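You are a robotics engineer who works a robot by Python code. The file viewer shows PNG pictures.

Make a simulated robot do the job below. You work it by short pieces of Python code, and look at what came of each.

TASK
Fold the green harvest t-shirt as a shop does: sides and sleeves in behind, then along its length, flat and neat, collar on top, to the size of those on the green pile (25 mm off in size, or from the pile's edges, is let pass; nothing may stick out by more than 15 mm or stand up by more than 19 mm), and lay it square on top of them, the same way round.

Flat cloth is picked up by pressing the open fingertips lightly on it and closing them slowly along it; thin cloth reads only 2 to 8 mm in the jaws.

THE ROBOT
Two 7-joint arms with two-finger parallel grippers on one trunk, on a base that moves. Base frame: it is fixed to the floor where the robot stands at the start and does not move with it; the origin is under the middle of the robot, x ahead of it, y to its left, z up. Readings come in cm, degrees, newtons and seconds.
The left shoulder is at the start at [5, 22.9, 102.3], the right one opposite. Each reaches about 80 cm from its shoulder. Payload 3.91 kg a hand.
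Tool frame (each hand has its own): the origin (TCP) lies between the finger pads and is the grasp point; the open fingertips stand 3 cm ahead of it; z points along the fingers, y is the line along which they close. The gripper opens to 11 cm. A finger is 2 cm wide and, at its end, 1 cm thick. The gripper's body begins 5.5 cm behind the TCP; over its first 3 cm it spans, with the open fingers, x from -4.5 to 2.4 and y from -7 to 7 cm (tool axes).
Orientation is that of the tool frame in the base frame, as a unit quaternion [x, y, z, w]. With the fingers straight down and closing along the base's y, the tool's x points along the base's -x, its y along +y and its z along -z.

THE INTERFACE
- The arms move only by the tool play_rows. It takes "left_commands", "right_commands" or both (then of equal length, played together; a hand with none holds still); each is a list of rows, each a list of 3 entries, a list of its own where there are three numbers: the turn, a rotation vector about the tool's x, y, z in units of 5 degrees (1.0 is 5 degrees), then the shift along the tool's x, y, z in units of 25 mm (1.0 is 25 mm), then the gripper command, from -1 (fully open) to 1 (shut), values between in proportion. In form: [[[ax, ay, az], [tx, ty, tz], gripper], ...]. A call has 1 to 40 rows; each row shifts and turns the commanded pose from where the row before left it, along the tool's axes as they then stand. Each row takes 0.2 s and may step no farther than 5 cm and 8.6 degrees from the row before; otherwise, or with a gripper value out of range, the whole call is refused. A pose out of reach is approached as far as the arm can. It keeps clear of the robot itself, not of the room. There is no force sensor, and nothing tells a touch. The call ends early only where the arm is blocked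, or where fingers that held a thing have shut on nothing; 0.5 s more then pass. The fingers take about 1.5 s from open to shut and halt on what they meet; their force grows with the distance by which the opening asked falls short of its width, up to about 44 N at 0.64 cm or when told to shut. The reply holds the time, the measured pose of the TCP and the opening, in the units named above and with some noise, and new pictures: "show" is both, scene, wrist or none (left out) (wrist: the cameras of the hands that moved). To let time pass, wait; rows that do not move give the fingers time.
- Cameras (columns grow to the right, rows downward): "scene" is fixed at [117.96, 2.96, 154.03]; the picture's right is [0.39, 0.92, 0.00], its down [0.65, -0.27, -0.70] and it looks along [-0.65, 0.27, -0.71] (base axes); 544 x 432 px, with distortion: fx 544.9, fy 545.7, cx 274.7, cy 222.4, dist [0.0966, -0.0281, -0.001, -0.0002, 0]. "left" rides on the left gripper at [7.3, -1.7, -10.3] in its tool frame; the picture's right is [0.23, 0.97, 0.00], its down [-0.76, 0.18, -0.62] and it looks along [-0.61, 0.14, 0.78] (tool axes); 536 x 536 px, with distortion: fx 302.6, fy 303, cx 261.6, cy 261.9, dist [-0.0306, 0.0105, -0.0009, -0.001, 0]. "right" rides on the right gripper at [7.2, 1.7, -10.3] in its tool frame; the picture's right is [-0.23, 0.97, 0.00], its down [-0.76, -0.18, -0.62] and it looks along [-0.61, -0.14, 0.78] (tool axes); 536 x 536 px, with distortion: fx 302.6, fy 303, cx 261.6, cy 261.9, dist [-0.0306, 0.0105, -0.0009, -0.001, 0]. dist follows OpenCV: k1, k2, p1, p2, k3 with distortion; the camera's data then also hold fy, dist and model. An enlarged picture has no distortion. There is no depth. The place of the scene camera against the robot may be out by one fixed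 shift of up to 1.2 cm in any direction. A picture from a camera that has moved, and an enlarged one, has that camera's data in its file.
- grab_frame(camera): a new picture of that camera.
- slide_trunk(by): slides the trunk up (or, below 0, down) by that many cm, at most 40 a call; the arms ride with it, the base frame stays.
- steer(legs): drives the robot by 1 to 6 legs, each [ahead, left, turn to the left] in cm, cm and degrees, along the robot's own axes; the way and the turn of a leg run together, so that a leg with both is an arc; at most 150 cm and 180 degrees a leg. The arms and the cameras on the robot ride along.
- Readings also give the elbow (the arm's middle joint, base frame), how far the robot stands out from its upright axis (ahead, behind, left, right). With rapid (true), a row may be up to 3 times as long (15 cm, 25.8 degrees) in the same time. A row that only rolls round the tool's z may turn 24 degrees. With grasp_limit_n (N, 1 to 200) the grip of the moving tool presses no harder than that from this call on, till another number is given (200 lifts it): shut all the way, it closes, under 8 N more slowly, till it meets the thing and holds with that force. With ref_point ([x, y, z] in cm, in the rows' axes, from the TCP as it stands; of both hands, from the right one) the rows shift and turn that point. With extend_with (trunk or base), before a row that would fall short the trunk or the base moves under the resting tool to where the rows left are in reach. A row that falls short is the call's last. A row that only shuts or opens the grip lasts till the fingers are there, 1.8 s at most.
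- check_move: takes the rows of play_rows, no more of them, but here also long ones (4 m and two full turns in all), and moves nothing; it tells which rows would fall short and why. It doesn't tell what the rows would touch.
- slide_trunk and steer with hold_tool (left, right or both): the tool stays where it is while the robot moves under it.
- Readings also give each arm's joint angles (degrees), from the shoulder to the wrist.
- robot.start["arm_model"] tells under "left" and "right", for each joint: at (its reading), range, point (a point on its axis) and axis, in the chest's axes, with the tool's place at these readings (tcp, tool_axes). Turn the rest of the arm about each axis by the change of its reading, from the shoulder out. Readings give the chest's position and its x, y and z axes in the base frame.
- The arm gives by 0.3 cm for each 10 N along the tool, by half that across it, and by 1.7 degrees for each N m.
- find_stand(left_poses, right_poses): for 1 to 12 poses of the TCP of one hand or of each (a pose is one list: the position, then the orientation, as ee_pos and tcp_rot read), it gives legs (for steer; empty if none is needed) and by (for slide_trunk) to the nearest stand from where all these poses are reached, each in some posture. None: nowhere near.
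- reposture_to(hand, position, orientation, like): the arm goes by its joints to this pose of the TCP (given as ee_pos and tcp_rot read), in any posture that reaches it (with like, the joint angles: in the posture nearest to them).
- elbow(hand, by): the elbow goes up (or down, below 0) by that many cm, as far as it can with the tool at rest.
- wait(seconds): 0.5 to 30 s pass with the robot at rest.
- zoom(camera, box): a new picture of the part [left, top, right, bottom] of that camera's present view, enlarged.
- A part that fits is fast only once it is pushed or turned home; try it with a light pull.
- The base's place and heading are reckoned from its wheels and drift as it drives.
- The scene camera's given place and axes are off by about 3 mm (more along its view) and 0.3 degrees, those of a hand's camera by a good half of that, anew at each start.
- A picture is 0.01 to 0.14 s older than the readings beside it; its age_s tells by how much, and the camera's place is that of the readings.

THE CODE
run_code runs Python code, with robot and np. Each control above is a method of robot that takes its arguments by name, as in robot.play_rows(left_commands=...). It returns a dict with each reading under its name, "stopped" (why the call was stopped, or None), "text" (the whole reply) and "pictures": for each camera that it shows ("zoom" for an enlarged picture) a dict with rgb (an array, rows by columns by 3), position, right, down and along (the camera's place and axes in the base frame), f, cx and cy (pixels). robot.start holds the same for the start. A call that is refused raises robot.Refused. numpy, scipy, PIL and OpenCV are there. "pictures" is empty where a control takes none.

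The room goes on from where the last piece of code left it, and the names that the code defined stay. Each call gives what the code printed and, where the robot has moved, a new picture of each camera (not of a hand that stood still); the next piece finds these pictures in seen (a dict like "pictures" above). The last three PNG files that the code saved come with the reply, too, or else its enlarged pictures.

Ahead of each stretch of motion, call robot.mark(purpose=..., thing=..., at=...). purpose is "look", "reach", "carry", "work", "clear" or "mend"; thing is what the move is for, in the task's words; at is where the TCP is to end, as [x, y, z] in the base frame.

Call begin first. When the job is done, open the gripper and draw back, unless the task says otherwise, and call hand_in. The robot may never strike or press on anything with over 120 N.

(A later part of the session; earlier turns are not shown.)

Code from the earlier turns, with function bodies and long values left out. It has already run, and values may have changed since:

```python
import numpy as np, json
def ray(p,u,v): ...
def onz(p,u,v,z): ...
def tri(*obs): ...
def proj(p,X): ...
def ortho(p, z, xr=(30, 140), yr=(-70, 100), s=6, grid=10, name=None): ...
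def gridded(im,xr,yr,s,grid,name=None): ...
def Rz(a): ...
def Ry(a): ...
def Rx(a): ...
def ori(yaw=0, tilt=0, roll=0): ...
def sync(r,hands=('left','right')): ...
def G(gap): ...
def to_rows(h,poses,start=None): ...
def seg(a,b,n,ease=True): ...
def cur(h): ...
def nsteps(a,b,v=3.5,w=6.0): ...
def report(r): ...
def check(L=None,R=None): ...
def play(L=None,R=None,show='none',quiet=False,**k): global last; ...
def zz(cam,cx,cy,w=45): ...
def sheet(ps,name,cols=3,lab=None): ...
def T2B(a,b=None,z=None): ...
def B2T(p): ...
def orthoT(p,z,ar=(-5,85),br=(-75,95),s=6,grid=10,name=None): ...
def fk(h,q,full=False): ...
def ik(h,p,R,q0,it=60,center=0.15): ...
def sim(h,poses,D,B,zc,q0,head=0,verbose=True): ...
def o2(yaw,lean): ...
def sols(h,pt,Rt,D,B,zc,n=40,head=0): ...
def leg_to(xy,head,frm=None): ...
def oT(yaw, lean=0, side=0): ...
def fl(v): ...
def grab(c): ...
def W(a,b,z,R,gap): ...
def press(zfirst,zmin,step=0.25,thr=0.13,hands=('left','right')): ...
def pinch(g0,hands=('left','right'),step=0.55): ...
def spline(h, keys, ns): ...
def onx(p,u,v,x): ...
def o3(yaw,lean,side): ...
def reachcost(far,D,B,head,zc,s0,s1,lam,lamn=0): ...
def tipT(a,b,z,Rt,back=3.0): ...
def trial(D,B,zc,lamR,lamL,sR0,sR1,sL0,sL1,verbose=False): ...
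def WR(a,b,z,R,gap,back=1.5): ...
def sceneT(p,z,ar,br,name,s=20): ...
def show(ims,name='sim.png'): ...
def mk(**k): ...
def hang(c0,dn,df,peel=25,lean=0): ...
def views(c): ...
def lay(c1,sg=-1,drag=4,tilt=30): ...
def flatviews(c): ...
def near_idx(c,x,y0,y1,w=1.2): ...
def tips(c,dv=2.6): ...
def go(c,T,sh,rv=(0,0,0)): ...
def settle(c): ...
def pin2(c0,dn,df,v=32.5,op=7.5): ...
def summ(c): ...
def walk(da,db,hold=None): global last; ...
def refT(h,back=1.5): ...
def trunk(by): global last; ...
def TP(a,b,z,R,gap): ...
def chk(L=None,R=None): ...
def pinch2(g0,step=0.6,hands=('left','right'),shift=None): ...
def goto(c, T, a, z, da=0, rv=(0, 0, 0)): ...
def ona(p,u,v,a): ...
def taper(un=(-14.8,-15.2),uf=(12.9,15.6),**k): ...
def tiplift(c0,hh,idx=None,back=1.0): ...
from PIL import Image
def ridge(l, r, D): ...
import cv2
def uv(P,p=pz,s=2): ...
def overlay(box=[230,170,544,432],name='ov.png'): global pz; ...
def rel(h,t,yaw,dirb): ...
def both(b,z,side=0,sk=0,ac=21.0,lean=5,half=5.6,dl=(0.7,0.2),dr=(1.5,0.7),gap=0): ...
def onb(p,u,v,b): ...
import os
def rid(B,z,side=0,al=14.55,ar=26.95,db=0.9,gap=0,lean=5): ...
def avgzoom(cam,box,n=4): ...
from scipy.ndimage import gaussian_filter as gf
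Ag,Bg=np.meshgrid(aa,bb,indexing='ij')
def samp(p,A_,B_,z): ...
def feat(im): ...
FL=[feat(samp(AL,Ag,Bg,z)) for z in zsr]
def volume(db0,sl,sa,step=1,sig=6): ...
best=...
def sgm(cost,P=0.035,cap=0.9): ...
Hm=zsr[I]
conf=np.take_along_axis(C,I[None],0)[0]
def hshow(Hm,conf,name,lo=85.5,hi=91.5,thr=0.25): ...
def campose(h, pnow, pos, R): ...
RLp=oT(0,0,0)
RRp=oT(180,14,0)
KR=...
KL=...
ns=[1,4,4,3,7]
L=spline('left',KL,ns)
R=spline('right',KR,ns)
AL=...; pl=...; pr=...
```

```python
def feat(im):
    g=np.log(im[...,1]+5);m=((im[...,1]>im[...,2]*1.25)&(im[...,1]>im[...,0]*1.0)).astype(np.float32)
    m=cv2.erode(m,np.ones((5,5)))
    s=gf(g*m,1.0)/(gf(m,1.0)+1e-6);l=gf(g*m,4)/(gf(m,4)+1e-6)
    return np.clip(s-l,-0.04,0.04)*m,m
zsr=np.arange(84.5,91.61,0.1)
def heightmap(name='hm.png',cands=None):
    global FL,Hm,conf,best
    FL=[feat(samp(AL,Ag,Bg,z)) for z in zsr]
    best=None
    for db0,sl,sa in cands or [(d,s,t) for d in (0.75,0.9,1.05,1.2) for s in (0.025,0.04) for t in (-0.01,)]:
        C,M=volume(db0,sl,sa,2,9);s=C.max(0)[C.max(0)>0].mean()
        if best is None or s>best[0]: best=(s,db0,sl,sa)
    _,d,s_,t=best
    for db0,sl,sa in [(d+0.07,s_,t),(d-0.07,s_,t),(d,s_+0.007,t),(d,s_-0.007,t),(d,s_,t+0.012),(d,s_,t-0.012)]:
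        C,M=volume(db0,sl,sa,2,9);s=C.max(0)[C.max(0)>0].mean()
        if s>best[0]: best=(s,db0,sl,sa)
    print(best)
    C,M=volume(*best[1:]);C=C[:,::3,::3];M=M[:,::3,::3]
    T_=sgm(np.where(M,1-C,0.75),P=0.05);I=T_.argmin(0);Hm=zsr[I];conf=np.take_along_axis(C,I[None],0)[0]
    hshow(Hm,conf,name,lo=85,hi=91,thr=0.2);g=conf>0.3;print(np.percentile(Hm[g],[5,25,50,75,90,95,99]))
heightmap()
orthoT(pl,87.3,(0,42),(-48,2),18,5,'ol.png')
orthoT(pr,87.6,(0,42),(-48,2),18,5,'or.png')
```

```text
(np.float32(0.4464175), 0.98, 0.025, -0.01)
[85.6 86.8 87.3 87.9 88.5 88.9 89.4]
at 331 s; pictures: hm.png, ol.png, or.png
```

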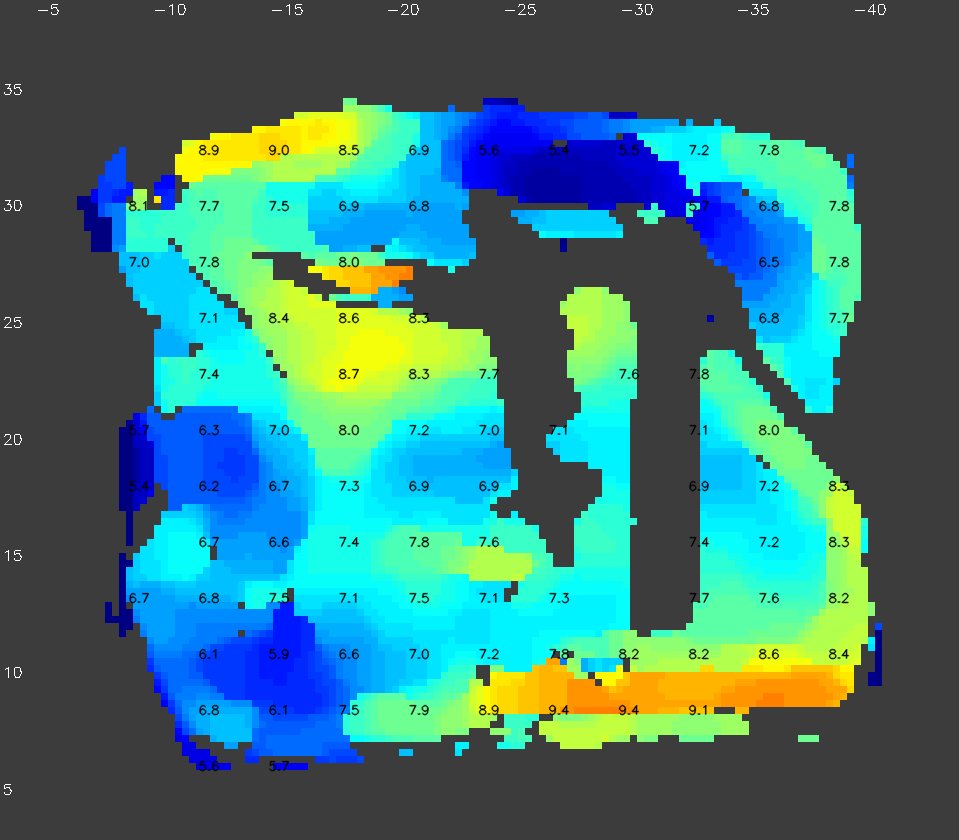

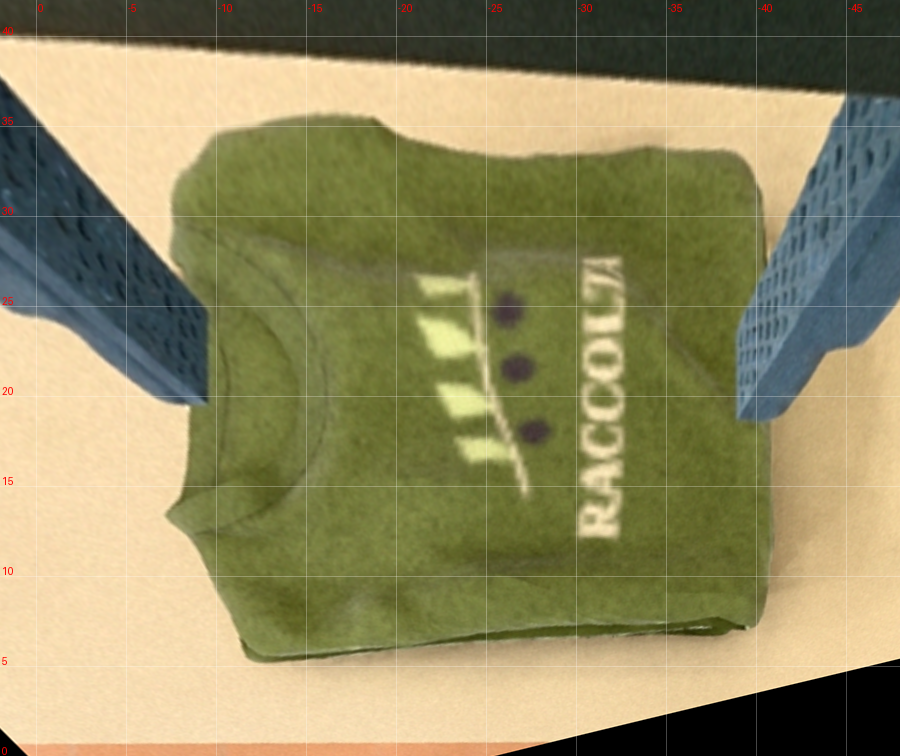

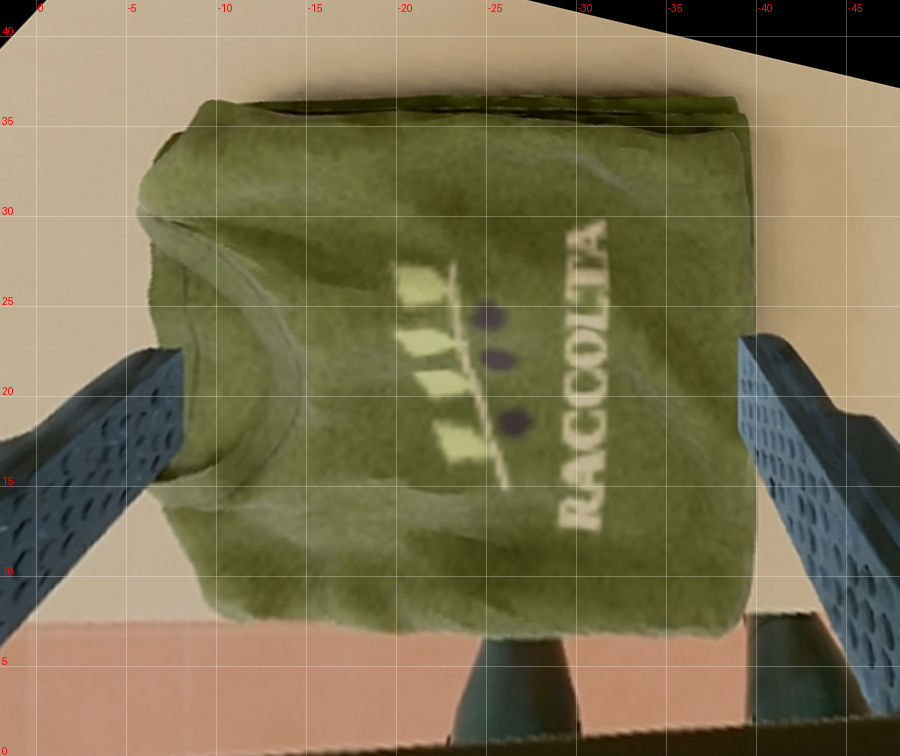

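```python
Z1=avgzoom('right',[85,85,185,185],3);Z2=avgzoom('left',[325,70,425,170],3);Z3=avgzoom('right',[305,25,405,125],3)
for p,n,g in((Z1,'z1.png',1.6),(Z2,'z2.png',1.3),(Z3,'z3.png',1.6)): Image.fromarray(cv2.resize(np.clip(p['rgb']*g,0,255).astype(np.uint8),None,fx=1.5,fy=1.5,interpolation=cv2.INTER_CUBIC)).save(n)
```

```text
at 331 s; pictures: z1.png, z2.png, z3.png
```

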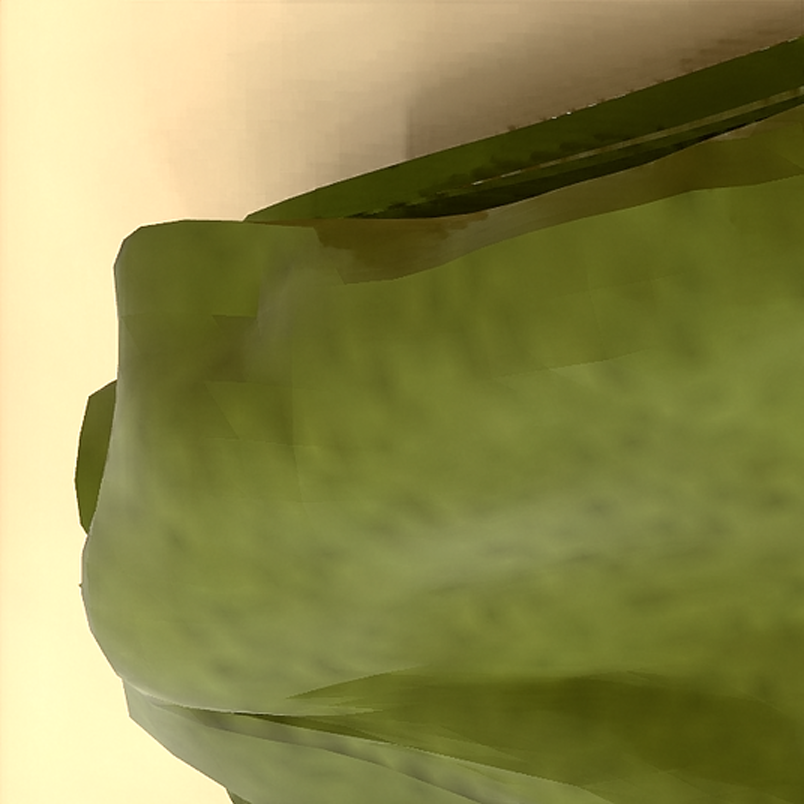

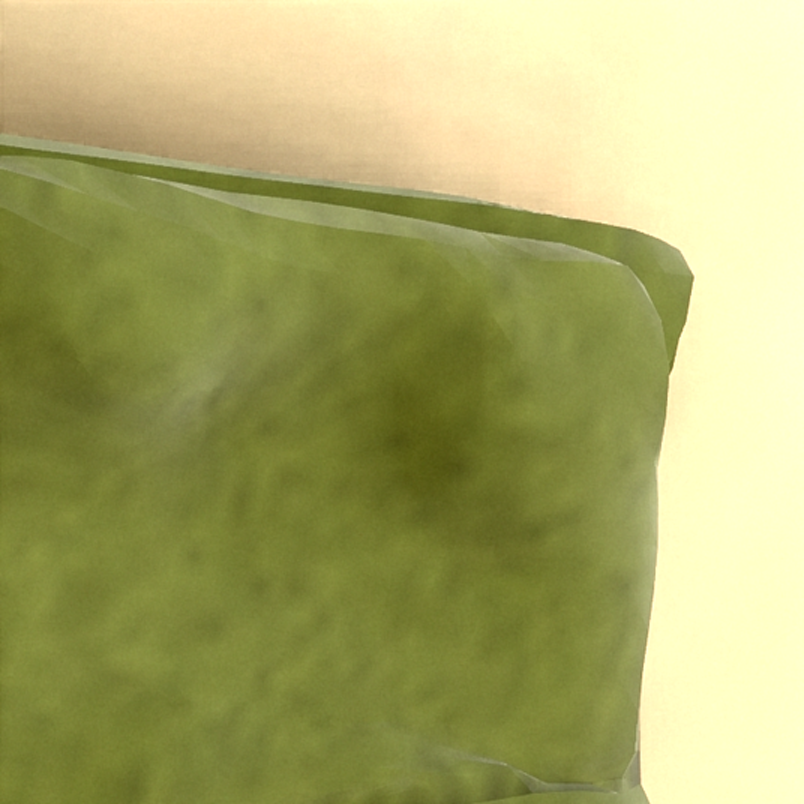

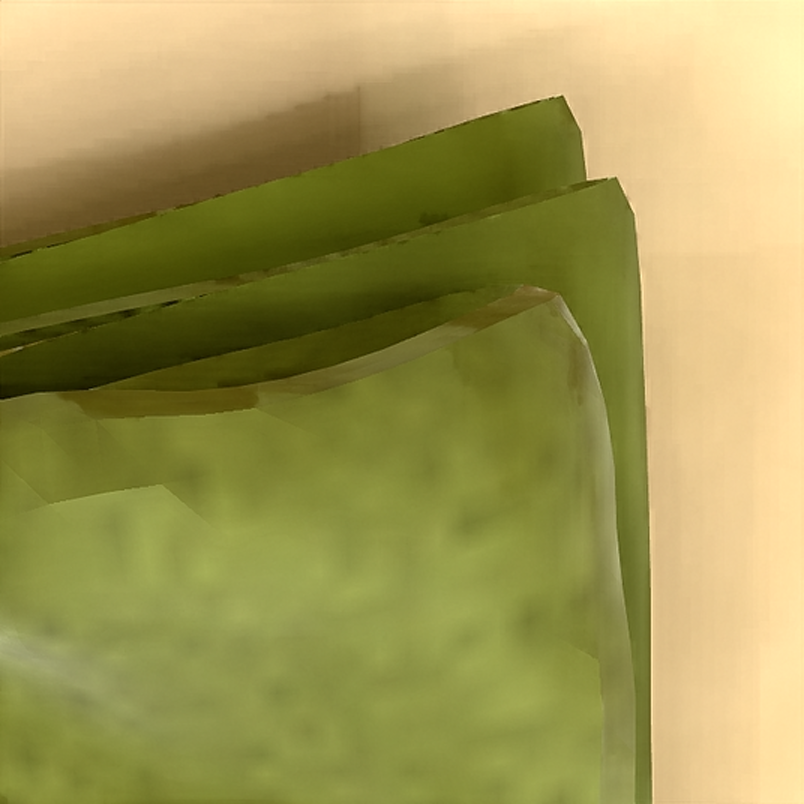

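```python
Lo=oT(0,8,0);Ro=oT(180,0,0)
KL=[TP(31,-17,98,Lo,5),TP(33.2,-14.3,89.6,Lo,4),TP(32.0,-14.6,85.7,Lo,4),TP(31.6,-14.7,85.6,Lo,4),TP(31.5,-14.8,91.5,Lo,4),
    TP(24.7,-21,91.5,oT(0,4,0),6.5),TP(24.9,-21,85.9,oT(0,4,0),6.5),TP(24.9,-21,85.9,oT(0,4,0),6.5),TP(24.9,-21,92,oT(0,4,0),6.5),TP(17,-23,101,oT(0,2,2),9),TP(10,-29,109,oT(0,0,4),11)]
KR=[TP(14,-33,98,Ro,8),TP(9.4,-30.8,90,Ro,7),TP(9.6,-30.8,86.0,Ro,7),TP(9.6,-30.8,85.9,Ro,7),TP(9.8,-31,91.8,Ro,7),
    TP(17,-36.3,91.8,Ro,2),TP(17,-36.3,86.2,Ro,2),TP(17,-36.3,86.2,Ro,2),TP(17,-36.3,92.3,Ro,2),TP(26,-38,101,oT(180,0,2),7),TP(32.5,-28.4,109.3,oT(180,0,4),11)]
ns=[8,4,4,2,3,4,4,1,3,4,6]
L=spline('left',KL,ns);R=spline('right',KR,ns);print(len(L))
print(chk(KL,KR))
```

```text
43
every row is in reach
True
at 331 s; pictures: scene
```

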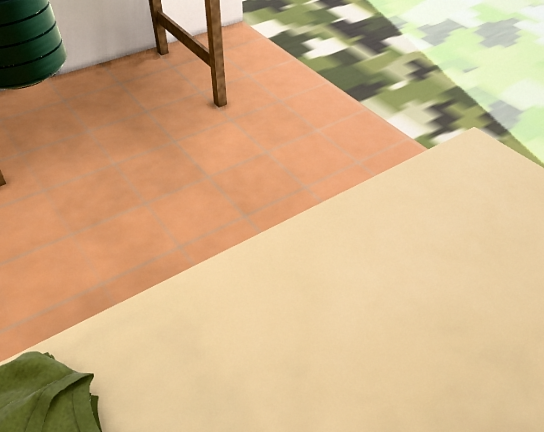

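```python
KL=[TP(13,-17,105,oT(0,2,2),8),TP(29,-14.5,96.5,Lo,5),TP(33.2,-14.3,89.6,Lo,4),TP(32.0,-14.6,85.7,Lo,4),TP(31.6,-14.7,85.6,Lo,4),TP(31.5,-14.8,91.5,Lo,4),
    TP(24.7,-21,91.5,oT(0,4,0),6.5),TP(24.9,-21,85.9,oT(0,4,0),6.5),TP(24.9,-21,85.9,oT(0,4,0),6.5),TP(24.9,-21,92,oT(0,4,0),6.5),TP(19,-17,100,oT(0,2,1),8),TP(11,-21,107,oT(0,0,3),10),TP(10,-29,109,oT(0,0,4),11)]
KR=[TP(29,-38,105,oT(180,0,2),9),TP(13,-34.5,97,Ro,7.5),TP(9.4,-30.8,90,Ro,7),TP(9.6,-30.8,86.0,Ro,7),TP(9.6,-30.8,85.9,Ro,7),TP(9.8,-31,91.8,Ro,7),
    TP(17,-36.3,91.8,Ro,2),TP(17,-36.3,86.2,Ro,2),TP(17,-36.3,86.2,Ro,2),TP(17,-36.3,92.3,Ro,2),TP(23,-40,100,oT(180,0,1),5),TP(31.5,-36,107,oT(180,0,3),9),TP(32.5,-28.4,109.3,oT(180,0,4),11)]
ns=[5,6,4,4,2,3,4,4,1,3,4,4,4]
L=spline('left',KL,ns);R=spline('right',KR,ns);print(len(L))
def pts(q,h):
    g=np.array([[x,y,z] for x in(-4.5,-1,2.4) for y in(-7,-3.5,0,3.5,7) for z in(-5.5,-8.5)]+[[x,y,z] for x in(5,9.5) for y in(-4,0,4) for z in(-9,-13)]+[[5.5*np.cos(t),5.5*np.sin(t),z] for t in np.arange(0,6.28,0.8) for z in(-14,-20)])
    return q[0]+q[1].apply(g)
from scipy.spatial.distance import cdist
print([round(cdist(pts(l,'left'),pts(r_,'right')).min(),1) for l,r_ in zip(L,R)])
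print(chk(L[:36],R[:36]),chk(KL,KR))
```

```text
48
[np.float64(11.3), np.float64(10.8), np.float64(9.6), np.float64(9.6), np.float64(10.1), np.float64(9.2), np.float64(8.0), np.float64(7.6), np.float64(7.1), np.float64(8.5), np.float64(9.5), np.float64(9.9), np.float64(10.3), np.float64(9.4), np.float64(9.1), np.float64(9.0), np.float64(8.8), np.float64(8.6), np.float64(8.5), np.float64(8.4), np.float64(8.3), np.float64(8.3), np.float64(8.4), np.float64(8.4), np.float64(8.0), np.float64(5.1), np.float64(4.4), np.float64(2.5), np.float64(2.5), np.float64(2.6), np.float64(2.7), np.float64(2.7), np.float64(2.7), np.float64(2.7), np.float64(2.7), np.float64(2.7), np.float64(2.7), np.float64(5.1), np.float64(7.5), np.float64(9.1), np.float64(8.8), np.float64(8.4), np.float64(10.1), np.float64(11.6), np.float64(12.3), np.float64(12.8), np.float64(11.8), np.float64(11.6)]
every row is in reach
every row is in reach
True True
at 331 s; pictures: scene
```

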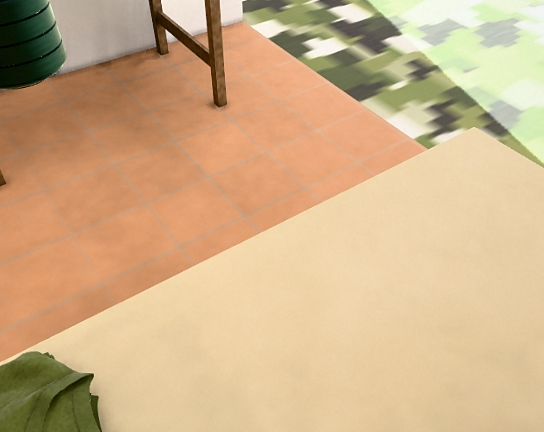

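```python
for i,z in((6,91.5),(7,85.9),(8,85.9),(9,92)): KL[i]=TP(24.9,-19.7,z,oT(0,2,0),6.0)
for i,z in((6,91.8),(7,86.2),(8,86.2),(9,92.3)): KR[i]=TP(15.8,-36.7,z,oT(180,2,0),2)
L=spline('left',KL,ns);R=spline('right',KR,ns)
print(min(cdist(pts(l,'left'),pts(r_,'right')).min() for l,r_ in zip(L,R)))
if chk(L[:36],R[:36]):
    robot.mark(purpose='work',thing='green harvest t-shirt: pat it flat',at=fl(KL[7][0]))
    r=play(L[:36],R[:36])
    if not r['stopped']:
        robot.mark(purpose='clear',thing='green harvest t-shirt on the green pile',at=fl(KL[-1][0]))
        r=play(L[36:],R[36:])
pl=grab('left');pr=grab('right');ps=grab('scene')
AL=avgzoom('left',[115,20,435,340]);AR=avgzoom('right',[85,15,405,335])
heightmap()
orthoT(pl,86.8,(0,42),(-48,2),18,5,'ol.png')
orthoT(pr,87.1,(0,42),(-48,2),18,5,'or.png')
```

```text
4.748446717390458
every row is in reach
t 339.0 stopped None
left [86.69, -15.82, 95.04] err [-0.13  0.15  0.04] 0.7 gap 6.01 q [78.2, 40.3, -100.1, 95.0, 76.9, -72.2, 57.0] elb [63.9, 2.3, 123.0]
right [81.63, -34.48, 95.37] err [0.08 0.03 0.07] 0.2 gap 2.0 q [72.7, 12.9, -96.9, 98.1, 69.7, -82.1, -91.0] elb [84.7, -64.0, 119.12]
base [44.97, -45.07, 13.5] chest [45.0, -44.84, 128.46] out [52.0, 30.0, 48.0, 33.0]
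t 341.9 stopped None
left [74.3, -28.41, 112.01] err [-0.09 -0.    0.02] 0.6 gap 10.76 q [95.8, 32.4, -90.7, 126.1, 95.3, -93.4, 92.9] elb [67.5, -0.59, 131.31]
right [96.29, -23.02, 112.39] err [0.04 0.01 0.1 ] 0.4 gap 11.0 q [90.2, -12.8, -82.2, 39.2, 86.1, -92.0, -126.9] elb [82.12, -50.5, 128.91]
base [44.97, -45.07, 13.5] chest [44.99, -44.85, 128.55] out [65.0, 30.0, 44.0, 30.0]
(np.float32(0.4737917), 1.05, 0.032, -0.01)
[86.  86.7 87.1 87.5 87.9 88.2 88.5]
at 342 s; pictures: scene, hm.png, ol.png, or.png
```

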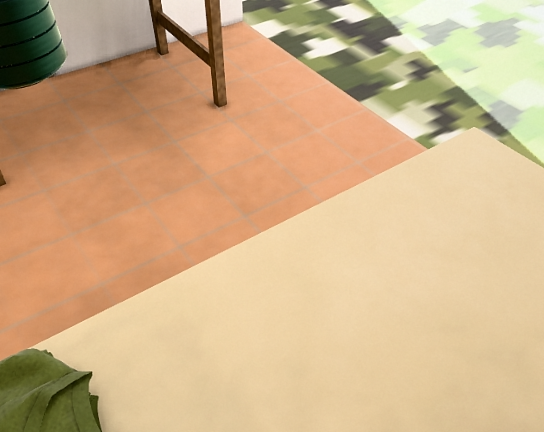

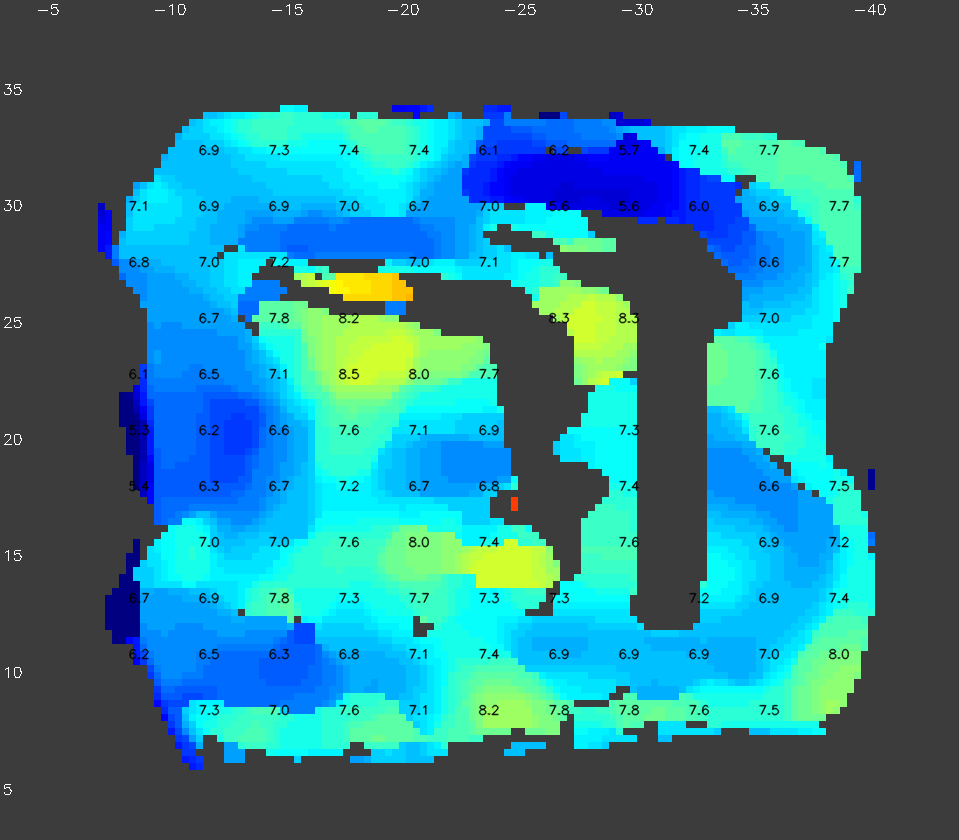

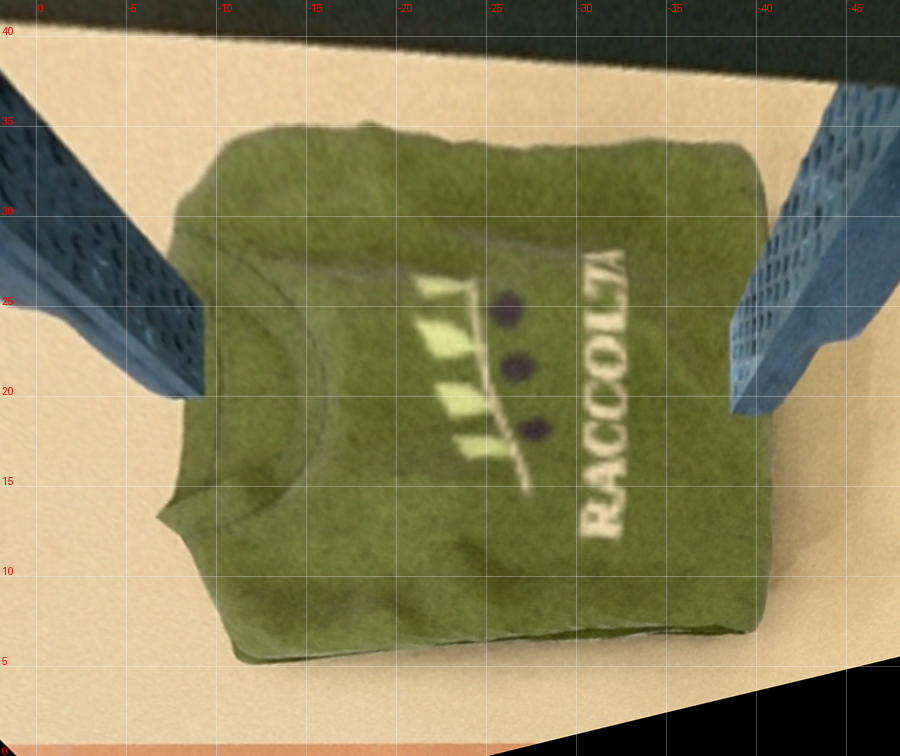

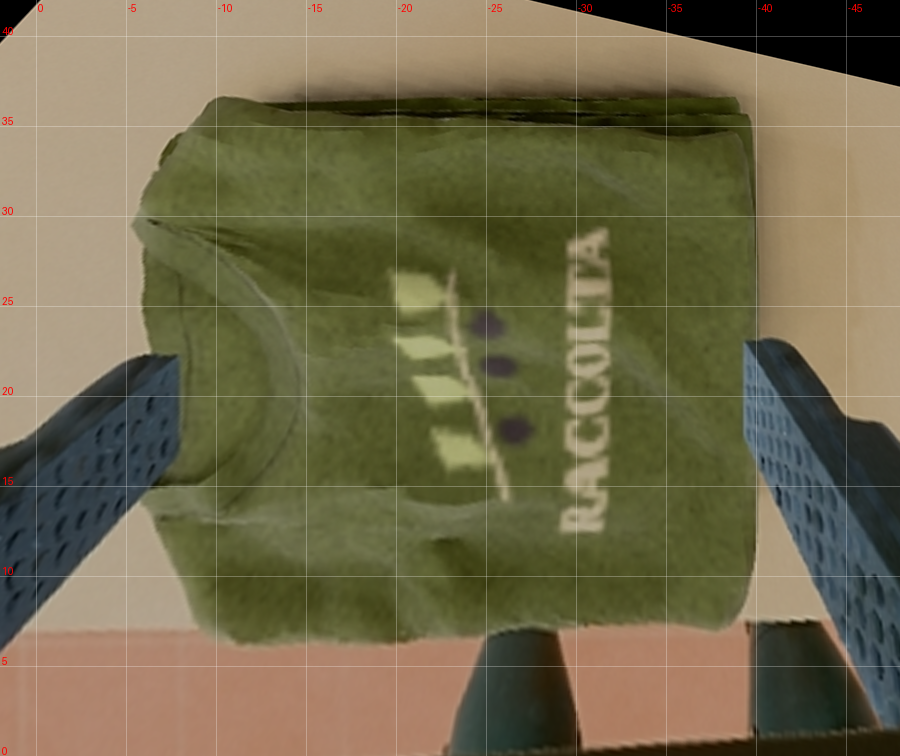

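```python
H0=Hm.copy();c0=conf.copy();AL0,AR0=AL,AR
S0=robot.zoom(camera='scene',box=[0,335,120,432])['pictures']['zoom']
last=robot.wait(seconds=8)
S1=robot.zoom(camera='scene',box=[0,335,120,432])['pictures']['zoom']
AL=avgzoom('left',[115,20,435,340]);AR=avgzoom('right',[85,15,405,335])
heightmap(cands=[best[1:]])
g=(conf>0.3)&(c0>0.3);print('change',np.percentile((Hm-H0)[g],[2,10,50,90,98]))
d=np.abs(S1['rgb'].astype(float)-S0['rgb']).mean(2)
Image.fromarray(np.hstack([S0['rgb'],S1['rgb'],np.repeat(np.clip(d*5,0,255).astype(np.uint8)[...,None],3,2)])).save('cmp.png')
orthoT(AL,85.7,(2,12),(-42,-6),30,1,'ol.png')
```

```text
(np.float32(0.48149893), 0.98, 0.032, -0.01)
[86.   86.7  87.1  87.6  87.9  88.2  88.56]
change [-0.1  0.   0.   0.1  0.2]
Traceback (most recent call last):
  File "code132", line 10, in <module>
    orthoT(AL,85.7,(2,12),(-42,-6),30,1,'ol.png')
    ~~~~~~^^^^^^^^^^^^^^^^^^^^^^^^^^^^^^^^^^^^^^^
  File "code9", line 16, in orthoT
    return gridded(im,ar,br,s,grid,name)
  File "code3", line 12, in gridded
    I=Image.fromarray(im);d=ImageDraw.Draw(I,'RGBA')
TypeError: Cannot handle this data type: (1, 1, 3), <f4
at 350 s; pictures: scene, hm.png, cmp.png
```

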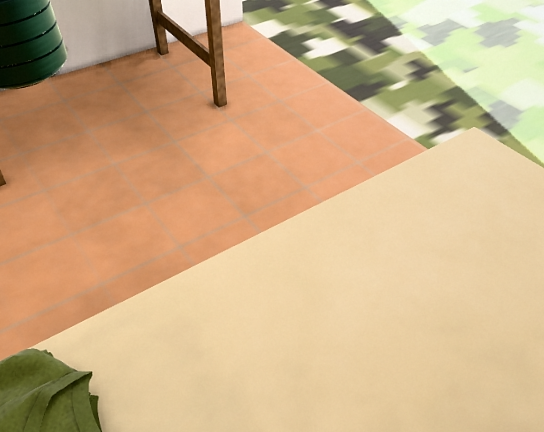

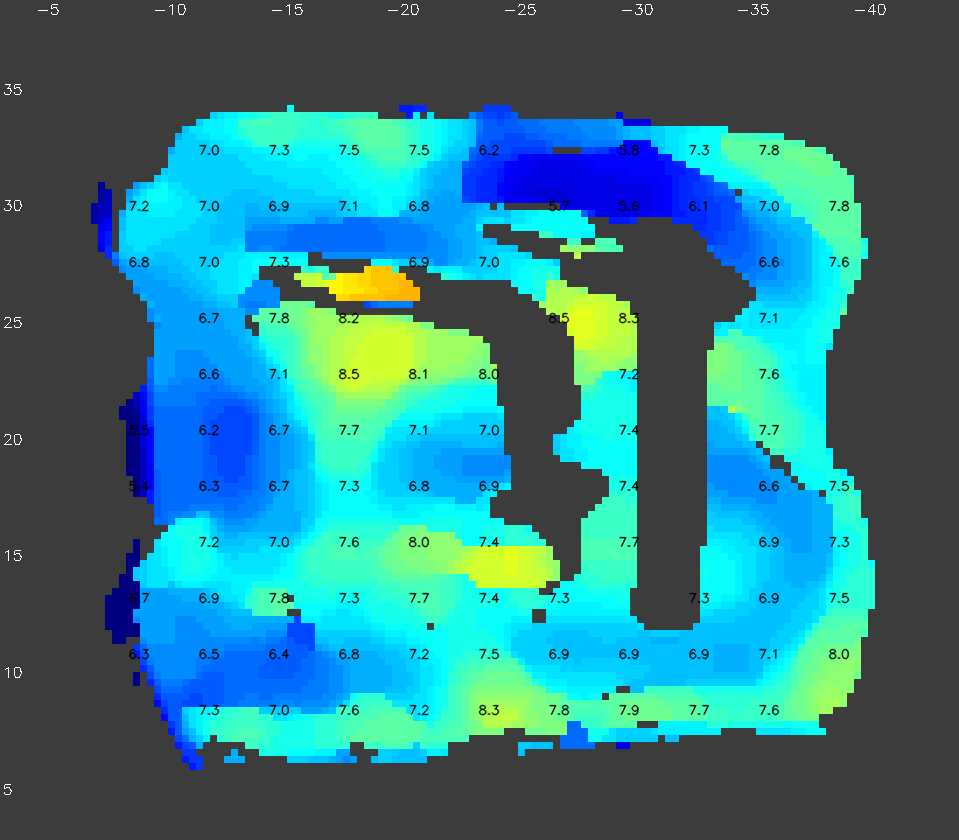

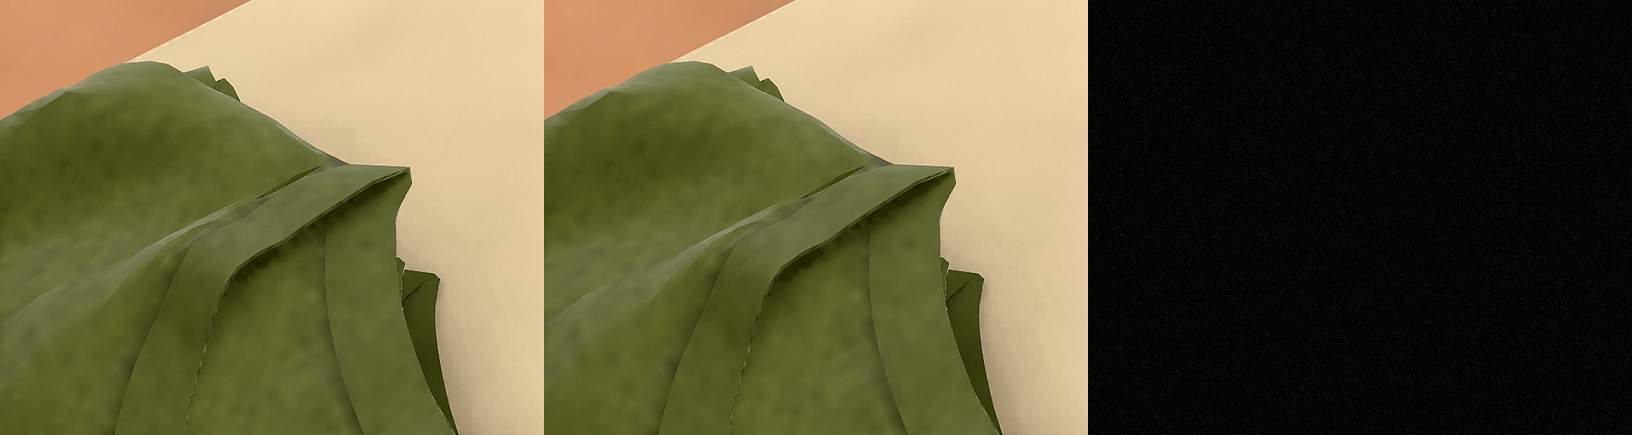

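```python
robot.mark(purpose='reach',thing='green harvest t-shirt: its shoulder corners',at=fl(T2B(4,-15,88)))
r=walk(0,20.0);report(r);print(refT('left',3),refT('right',3))
pl=grab('left');pr=grab('right')
ZL=robot.zoom(camera='left',box=[20,0,340,320])['pictures']['zoom'];ZR=robot.zoom(camera='right',box=[190,0,510,320])['pictures']['zoom']
orthoT(ZL,85.7,(0,16),(-36,-2),30,2,'ol.png')
orthoT(ZR,86.0,(26,42),(-36,-2),30,2,'or.png')
print(B2T(np.array(pl['position'])),B2T(np.array(pr['position'])))
```

```text
walk None [40.93, -25.42, 13.6] chest T [-22.2  -18.84 128.55] 13.77
t 352.6 stopped None
left [69.96, -8.54, 111.98] err [0. 0. 0.] 0.0 gap 10.76 q [95.7, 32.4, -90.7, 126.1, 95.3, -93.3, 92.8] elb [62.9, 19.22, 131.21]
right [91.86, -2.98, 112.32] err [0. 0. 0.] 0.0 gap 11.0 q [90.1, -12.7, -82.2, 39.4, 86.1, -91.9, -126.8] elb [77.9, -30.59, 128.9]
base [40.93, -25.42, 13.6] chest [40.72, -25.14, 128.55] out [65.0, 30.0, 44.0, 30.0]
[  9.91  -8.63 108.99] [ 32.49  -7.89 109.33]
[  2.54 -11.36 122.02] [ 39.68 -10.53 122.58]
at 353 s; pictures: scene, right, left, ol.png, or.png
```

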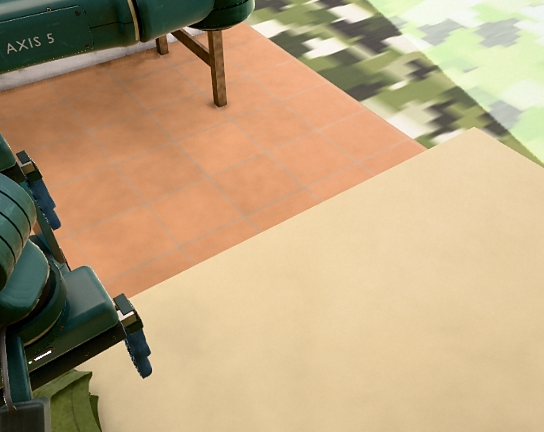

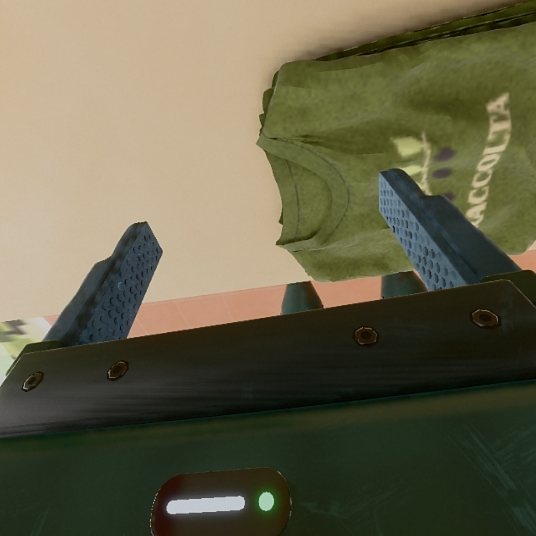

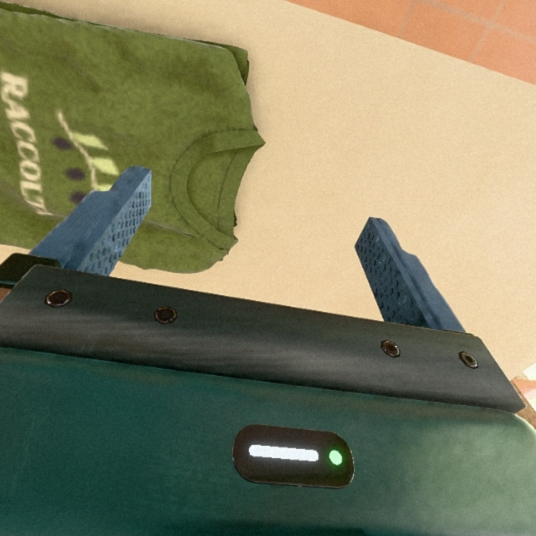

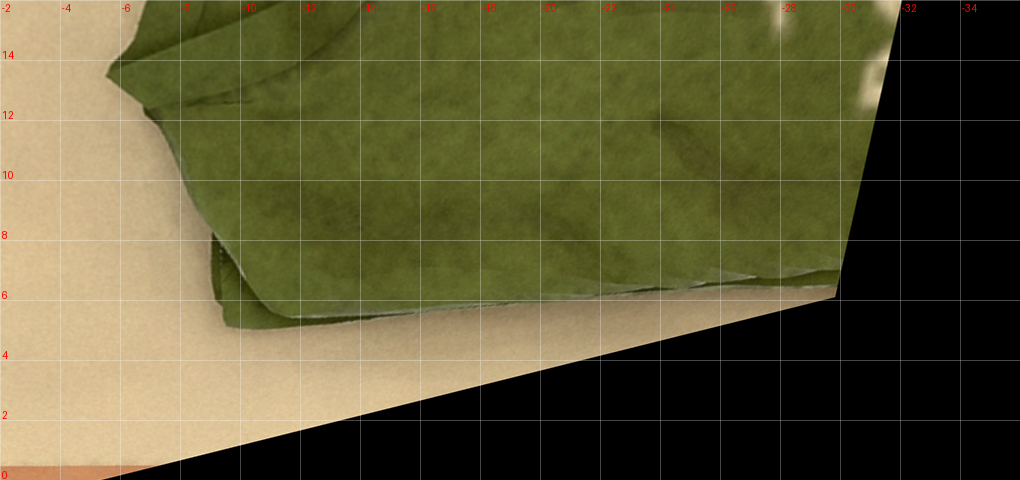

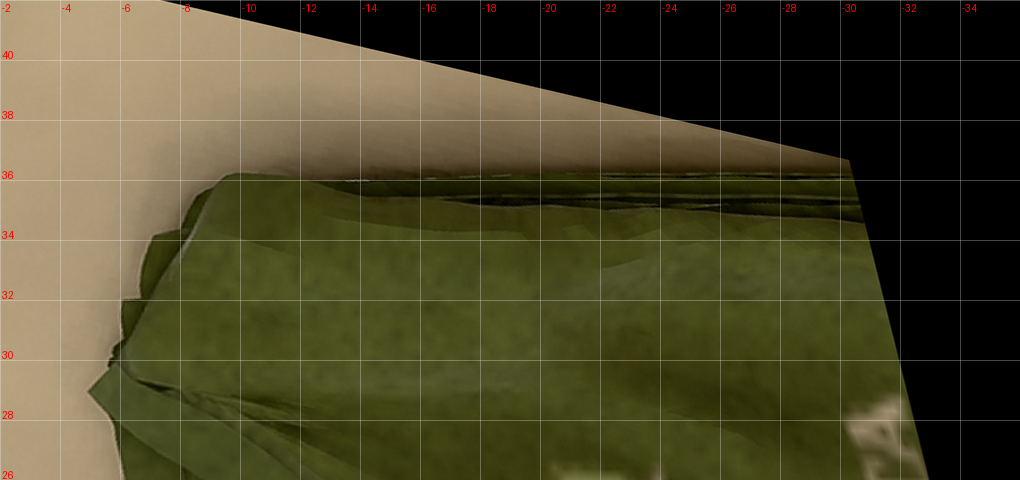

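```python
Lo=oT(0,3,0)
for ln in (0,5,10):
    Ro=oT(180,ln,0)
    KL=[TP(4,-11.5,96,Lo,5),TP(3.0,-12.4,86.5,Lo,3.8),TP(3.3,-12.4,84.6,Lo,3.8),TP(6.3,-12.7,84.6,Lo,3.8),TP(6.3,-12.7,84.6,Lo,3.8),TP(3.8,-12.7,85.0,Lo,3.8),TP(3.5,-14,93,Lo,5),TP(10,-21,109,oT(0,0,0),11)]
    KR=[TP(37.5,-11,96,Ro,4),TP(38.4,-11.7,86.8,Ro,2),TP(38.1,-11.7,84.9,Ro,2),TP(35.2,-11.9,84.9,Ro,2),TP(35.2,-11.9,84.9,Ro,2),TP(37.6,-11.9,85.3,Ro,2),TP(37.8,-13,93.3,Ro,4),TP(32.5,-20.3,109.3,oT(180,0,0),11)]
    ns=[6,5,3,6,1,3,4,8]
    L=spline('left',KL,ns);R=spline('right',KR,ns)
    if chk(L,R):
        print(ln)
        robot.mark(purpose='work',thing='green harvest t-shirt: square its shoulder corners',at=fl(KL[3][0]))
        r=play(L[:21],R[:21])
        ZS2=robot.zoom(camera='scene',box=[0,335,120,432])['pictures']['zoom']
        break
```

```text
right hand would fall short: row 4, 5, 6, 7, 8, 9, 10, 11, 13 (row 4: joint 2 at its end (1 is at the shoulder); short by 1.4 cm and 0.0 degrees; another posture of the arm reaches the last pose; with extend_with the robot looks for a place from which the rows are in reach)
right hand would fall short: row 6, 7, 8, 9, 10, 11 (row 6: joint 2 at its end (1 is at the shoulder); short by 0.8 cm and 0.0 degrees; another posture of the arm reaches the last pose; with extend_with the robot looks for a place from which the rows are in reach)
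right hand would fall short: row 9, 10, 11, 12 (row 9: joint 2 at its end (1 is at the shoulder); short by 0.9 cm and 0.0 degrees; another posture of the arm reaches the last pose; with extend_with the robot looks for a place from which the rows are in reach)
at 353 s; pictures: scene
```

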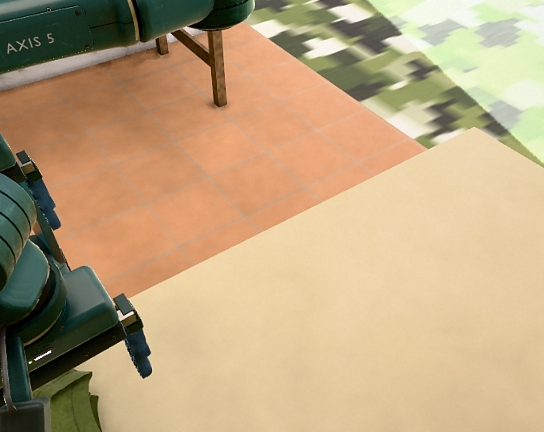

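```python
for ln,sd in ((3,8),(5,12),(8,16)):
    Ro=oT(180,ln,sd)
    KR=[TP(37.5,-12,96,Ro,4),TP(38.4,-11.7,86.8,Ro,2),TP(38.1,-11.7,84.85,Ro,2),TP(35.2,-11.9,84.85,Ro,2),TP(35.2,-11.9,84.85,Ro,2),TP(37.6,-11.9,85.3,Ro,2),TP(37.8,-13,93.3,Ro,4),TP(32.5,-20.3,109.3,oT(180,0,0),11)]
    R=spline('right',KR,ns)
    if chk(L,R):
        print(ln,sd)
        robot.mark(purpose='work',thing='green harvest t-shirt: square its shoulder corners',at=fl(KL[3][0]))
        r=play(L[:21],R[:21])
        if not r['stopped']:
            pl1=grab('left');pr1=grab('right')
            robot.mark(purpose='clear',thing='green harvest t-shirt on the green pile',at=fl(KL[-1][0]))
            r=play(L[21:],R[21:])
            Image.fromarray(np.hstack([pl1['rgb'],pr1['rgb']])).save('push.png')
            pl=grab('left');pr=grab('right')
            orthoT(pl,85.7,(0,42),(-46,2),20,2,'ol.png')
            orthoT(pr,86.0,(0,42),(-46,2),20,2,'or.png')
        break
```

```text
right hand would fall short: row 8, 9, 10, 11, 12 (row 8: the arm is stretched; short by 1.0 cm and 0.0 degrees; another posture of the arm reaches the last pose; with extend_with the robot looks for a place from which the rows are in reach)
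right hand would fall short: row 10, 11, 12 (row 10: the arm is stretched; short by 1.3 cm and 0.0 degrees; another posture of the arm reaches the last pose; with extend_with the robot looks for a place from which the rows are in reach)
every row is in reach
8 16
t 357.5 stopped None
left [67.08, -13.13, 87.81] err [-0.03 -0.03  0.21] 0.3 gap 3.69 q [69.1, 22.7, -114.3, 115.7, 53.9, -72.3, 102.4] elb [64.0, 14.71, 117.3]
right [95.2, -6.98, 87.87] err [0.11 0.04 0.16] 0.1 gap 1.95 q [64.0, -3.3, -85.9, 39.1, 75.0, -56.6, -135.5] elb [77.08, -35.91, 115.19]
base [40.93, -25.4, 13.6] chest [40.73, -25.15, 128.55] out [65.0, 30.0, 40.0, 30.0]
t 361.7 stopped None
left [72.61, -20.38, 112.16] err [-0.03  0.01  0.16] 0.4 gap 11.0 q [91.6, 11.0, -86.4, 112.0, 92.6, -93.0, 99.7] elb [69.09, 9.41, 129.5]
right [94.52, -14.98, 112.38] err [ 0.04 -0.07  0.08] 0.3 gap 11.0 q [88.1, 9.5, -80.7, 65.0, 84.3, -97.4, -123.6] elb [81.79, -42.0, 127.83]
base [40.93, -25.4, 13.6] chest [40.76, -25.15, 128.48] out [64.0, 30.0, 32.0, 33.0]
at 362 s; pictures: scene, right, left, push.png, ol.png, or.png
```

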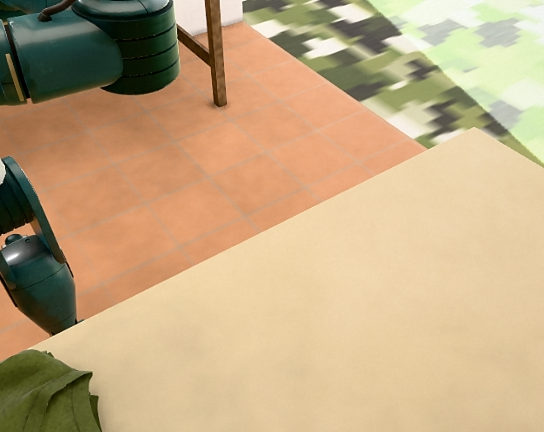

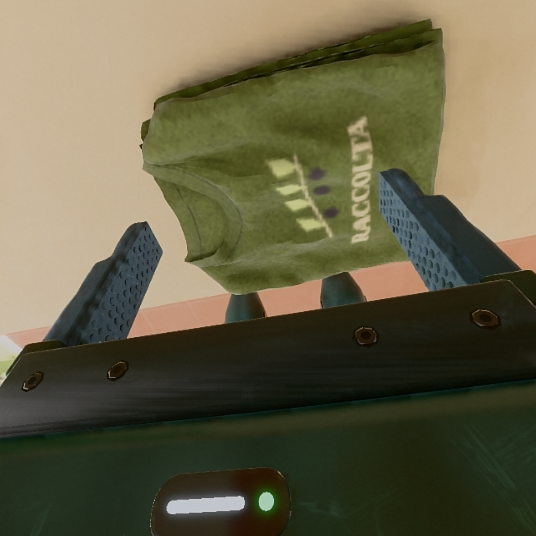

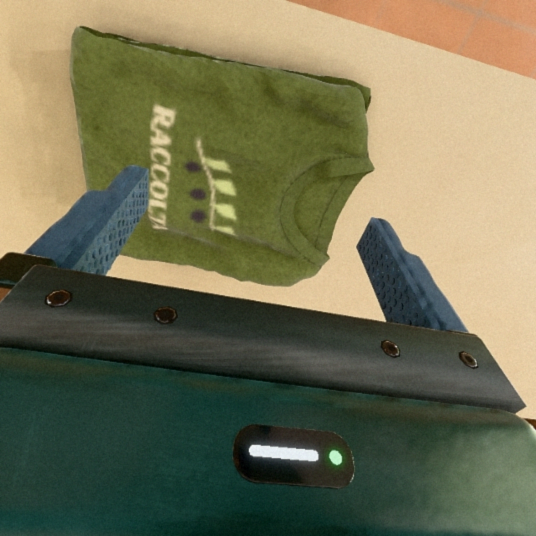

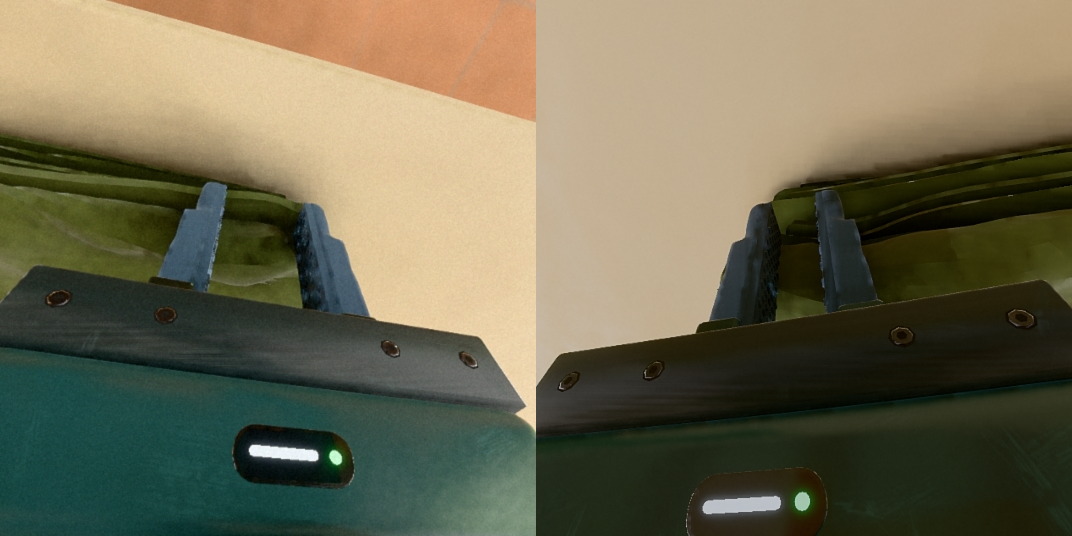

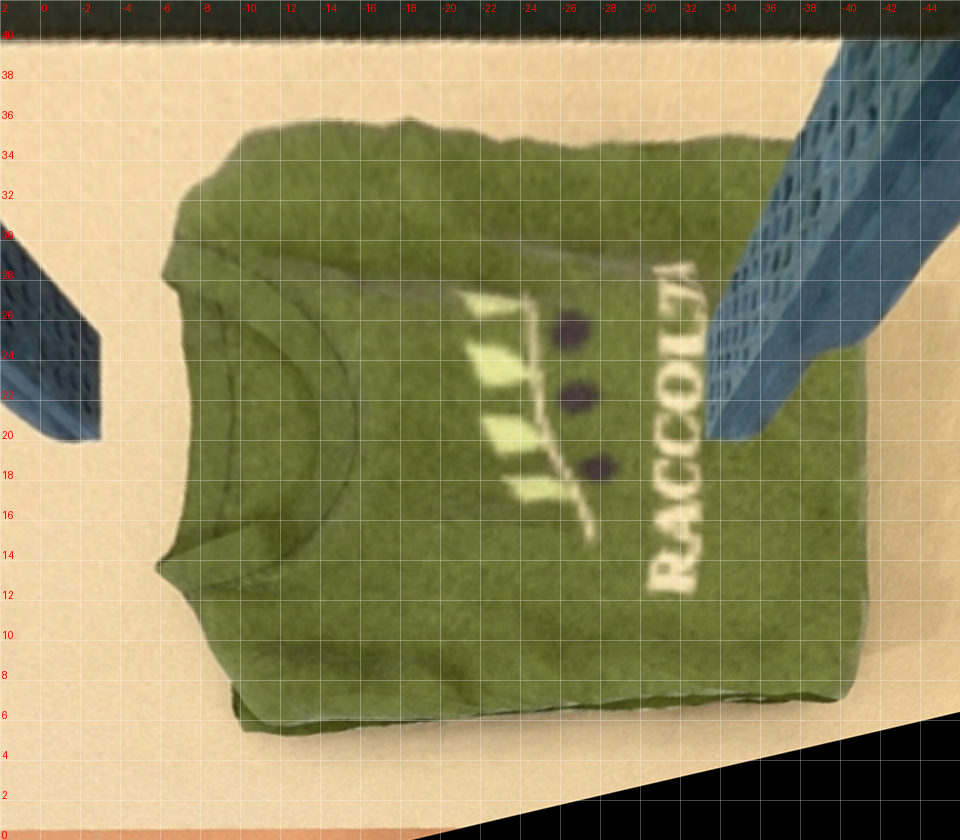

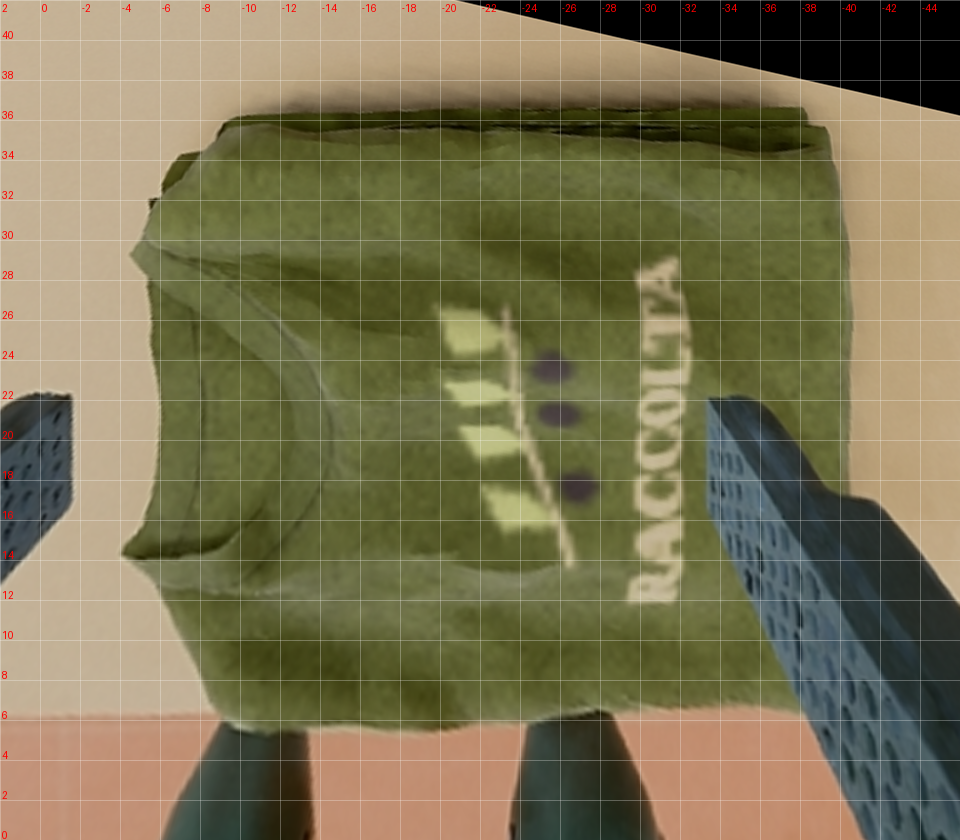

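```python
AL=avgzoom('left',[60,0,380,320]);AR=avgzoom('right',[130,0,450,320])
heightmap()
def u8(p,g=1.0): q=dict(p);q['rgb']=np.clip(p['rgb']*g,0,255).astype(np.uint8);return q
orthoT(u8(AL,1.2),84.8,(3,11),(-43,-5),30,1,'e1.png')
orthoT(u8(AR,1.7),85.1,(31,39),(-43,-5),30,1,'e2.png')
a_,b_=Image.open('e1.png'),Image.open('e2.png');Image.fromarray(np.vstack([np.array(b_.convert('RGB')),np.array(a_.convert('RGB'))])).save('e12.png')
os.remove('e1.png');os.remove('e2.png')
ZS2=robot.zoom(camera='scene',box=[0,335,120,432])['pictures']['zoom']
Image.fromarray(cv2.resize(ZS2['rgb'],None,fx=1.8,fy=1.8,interpolation=cv2.INTER_CUBIC)).save('zp.png')
print(B2T(np.array(AL['position'])),B2T(np.array(AR['position'])))
```

```text
(np.float32(0.46709833), 0.9, 0.025, -0.01)
[85.8 86.4 86.9 87.3 87.8 88.  88.3]
[  2.58 -22.64 122.35] [ 39.71 -22.15 122.76]
at 362 s; pictures: hm.png, e12.png, zp.png
```

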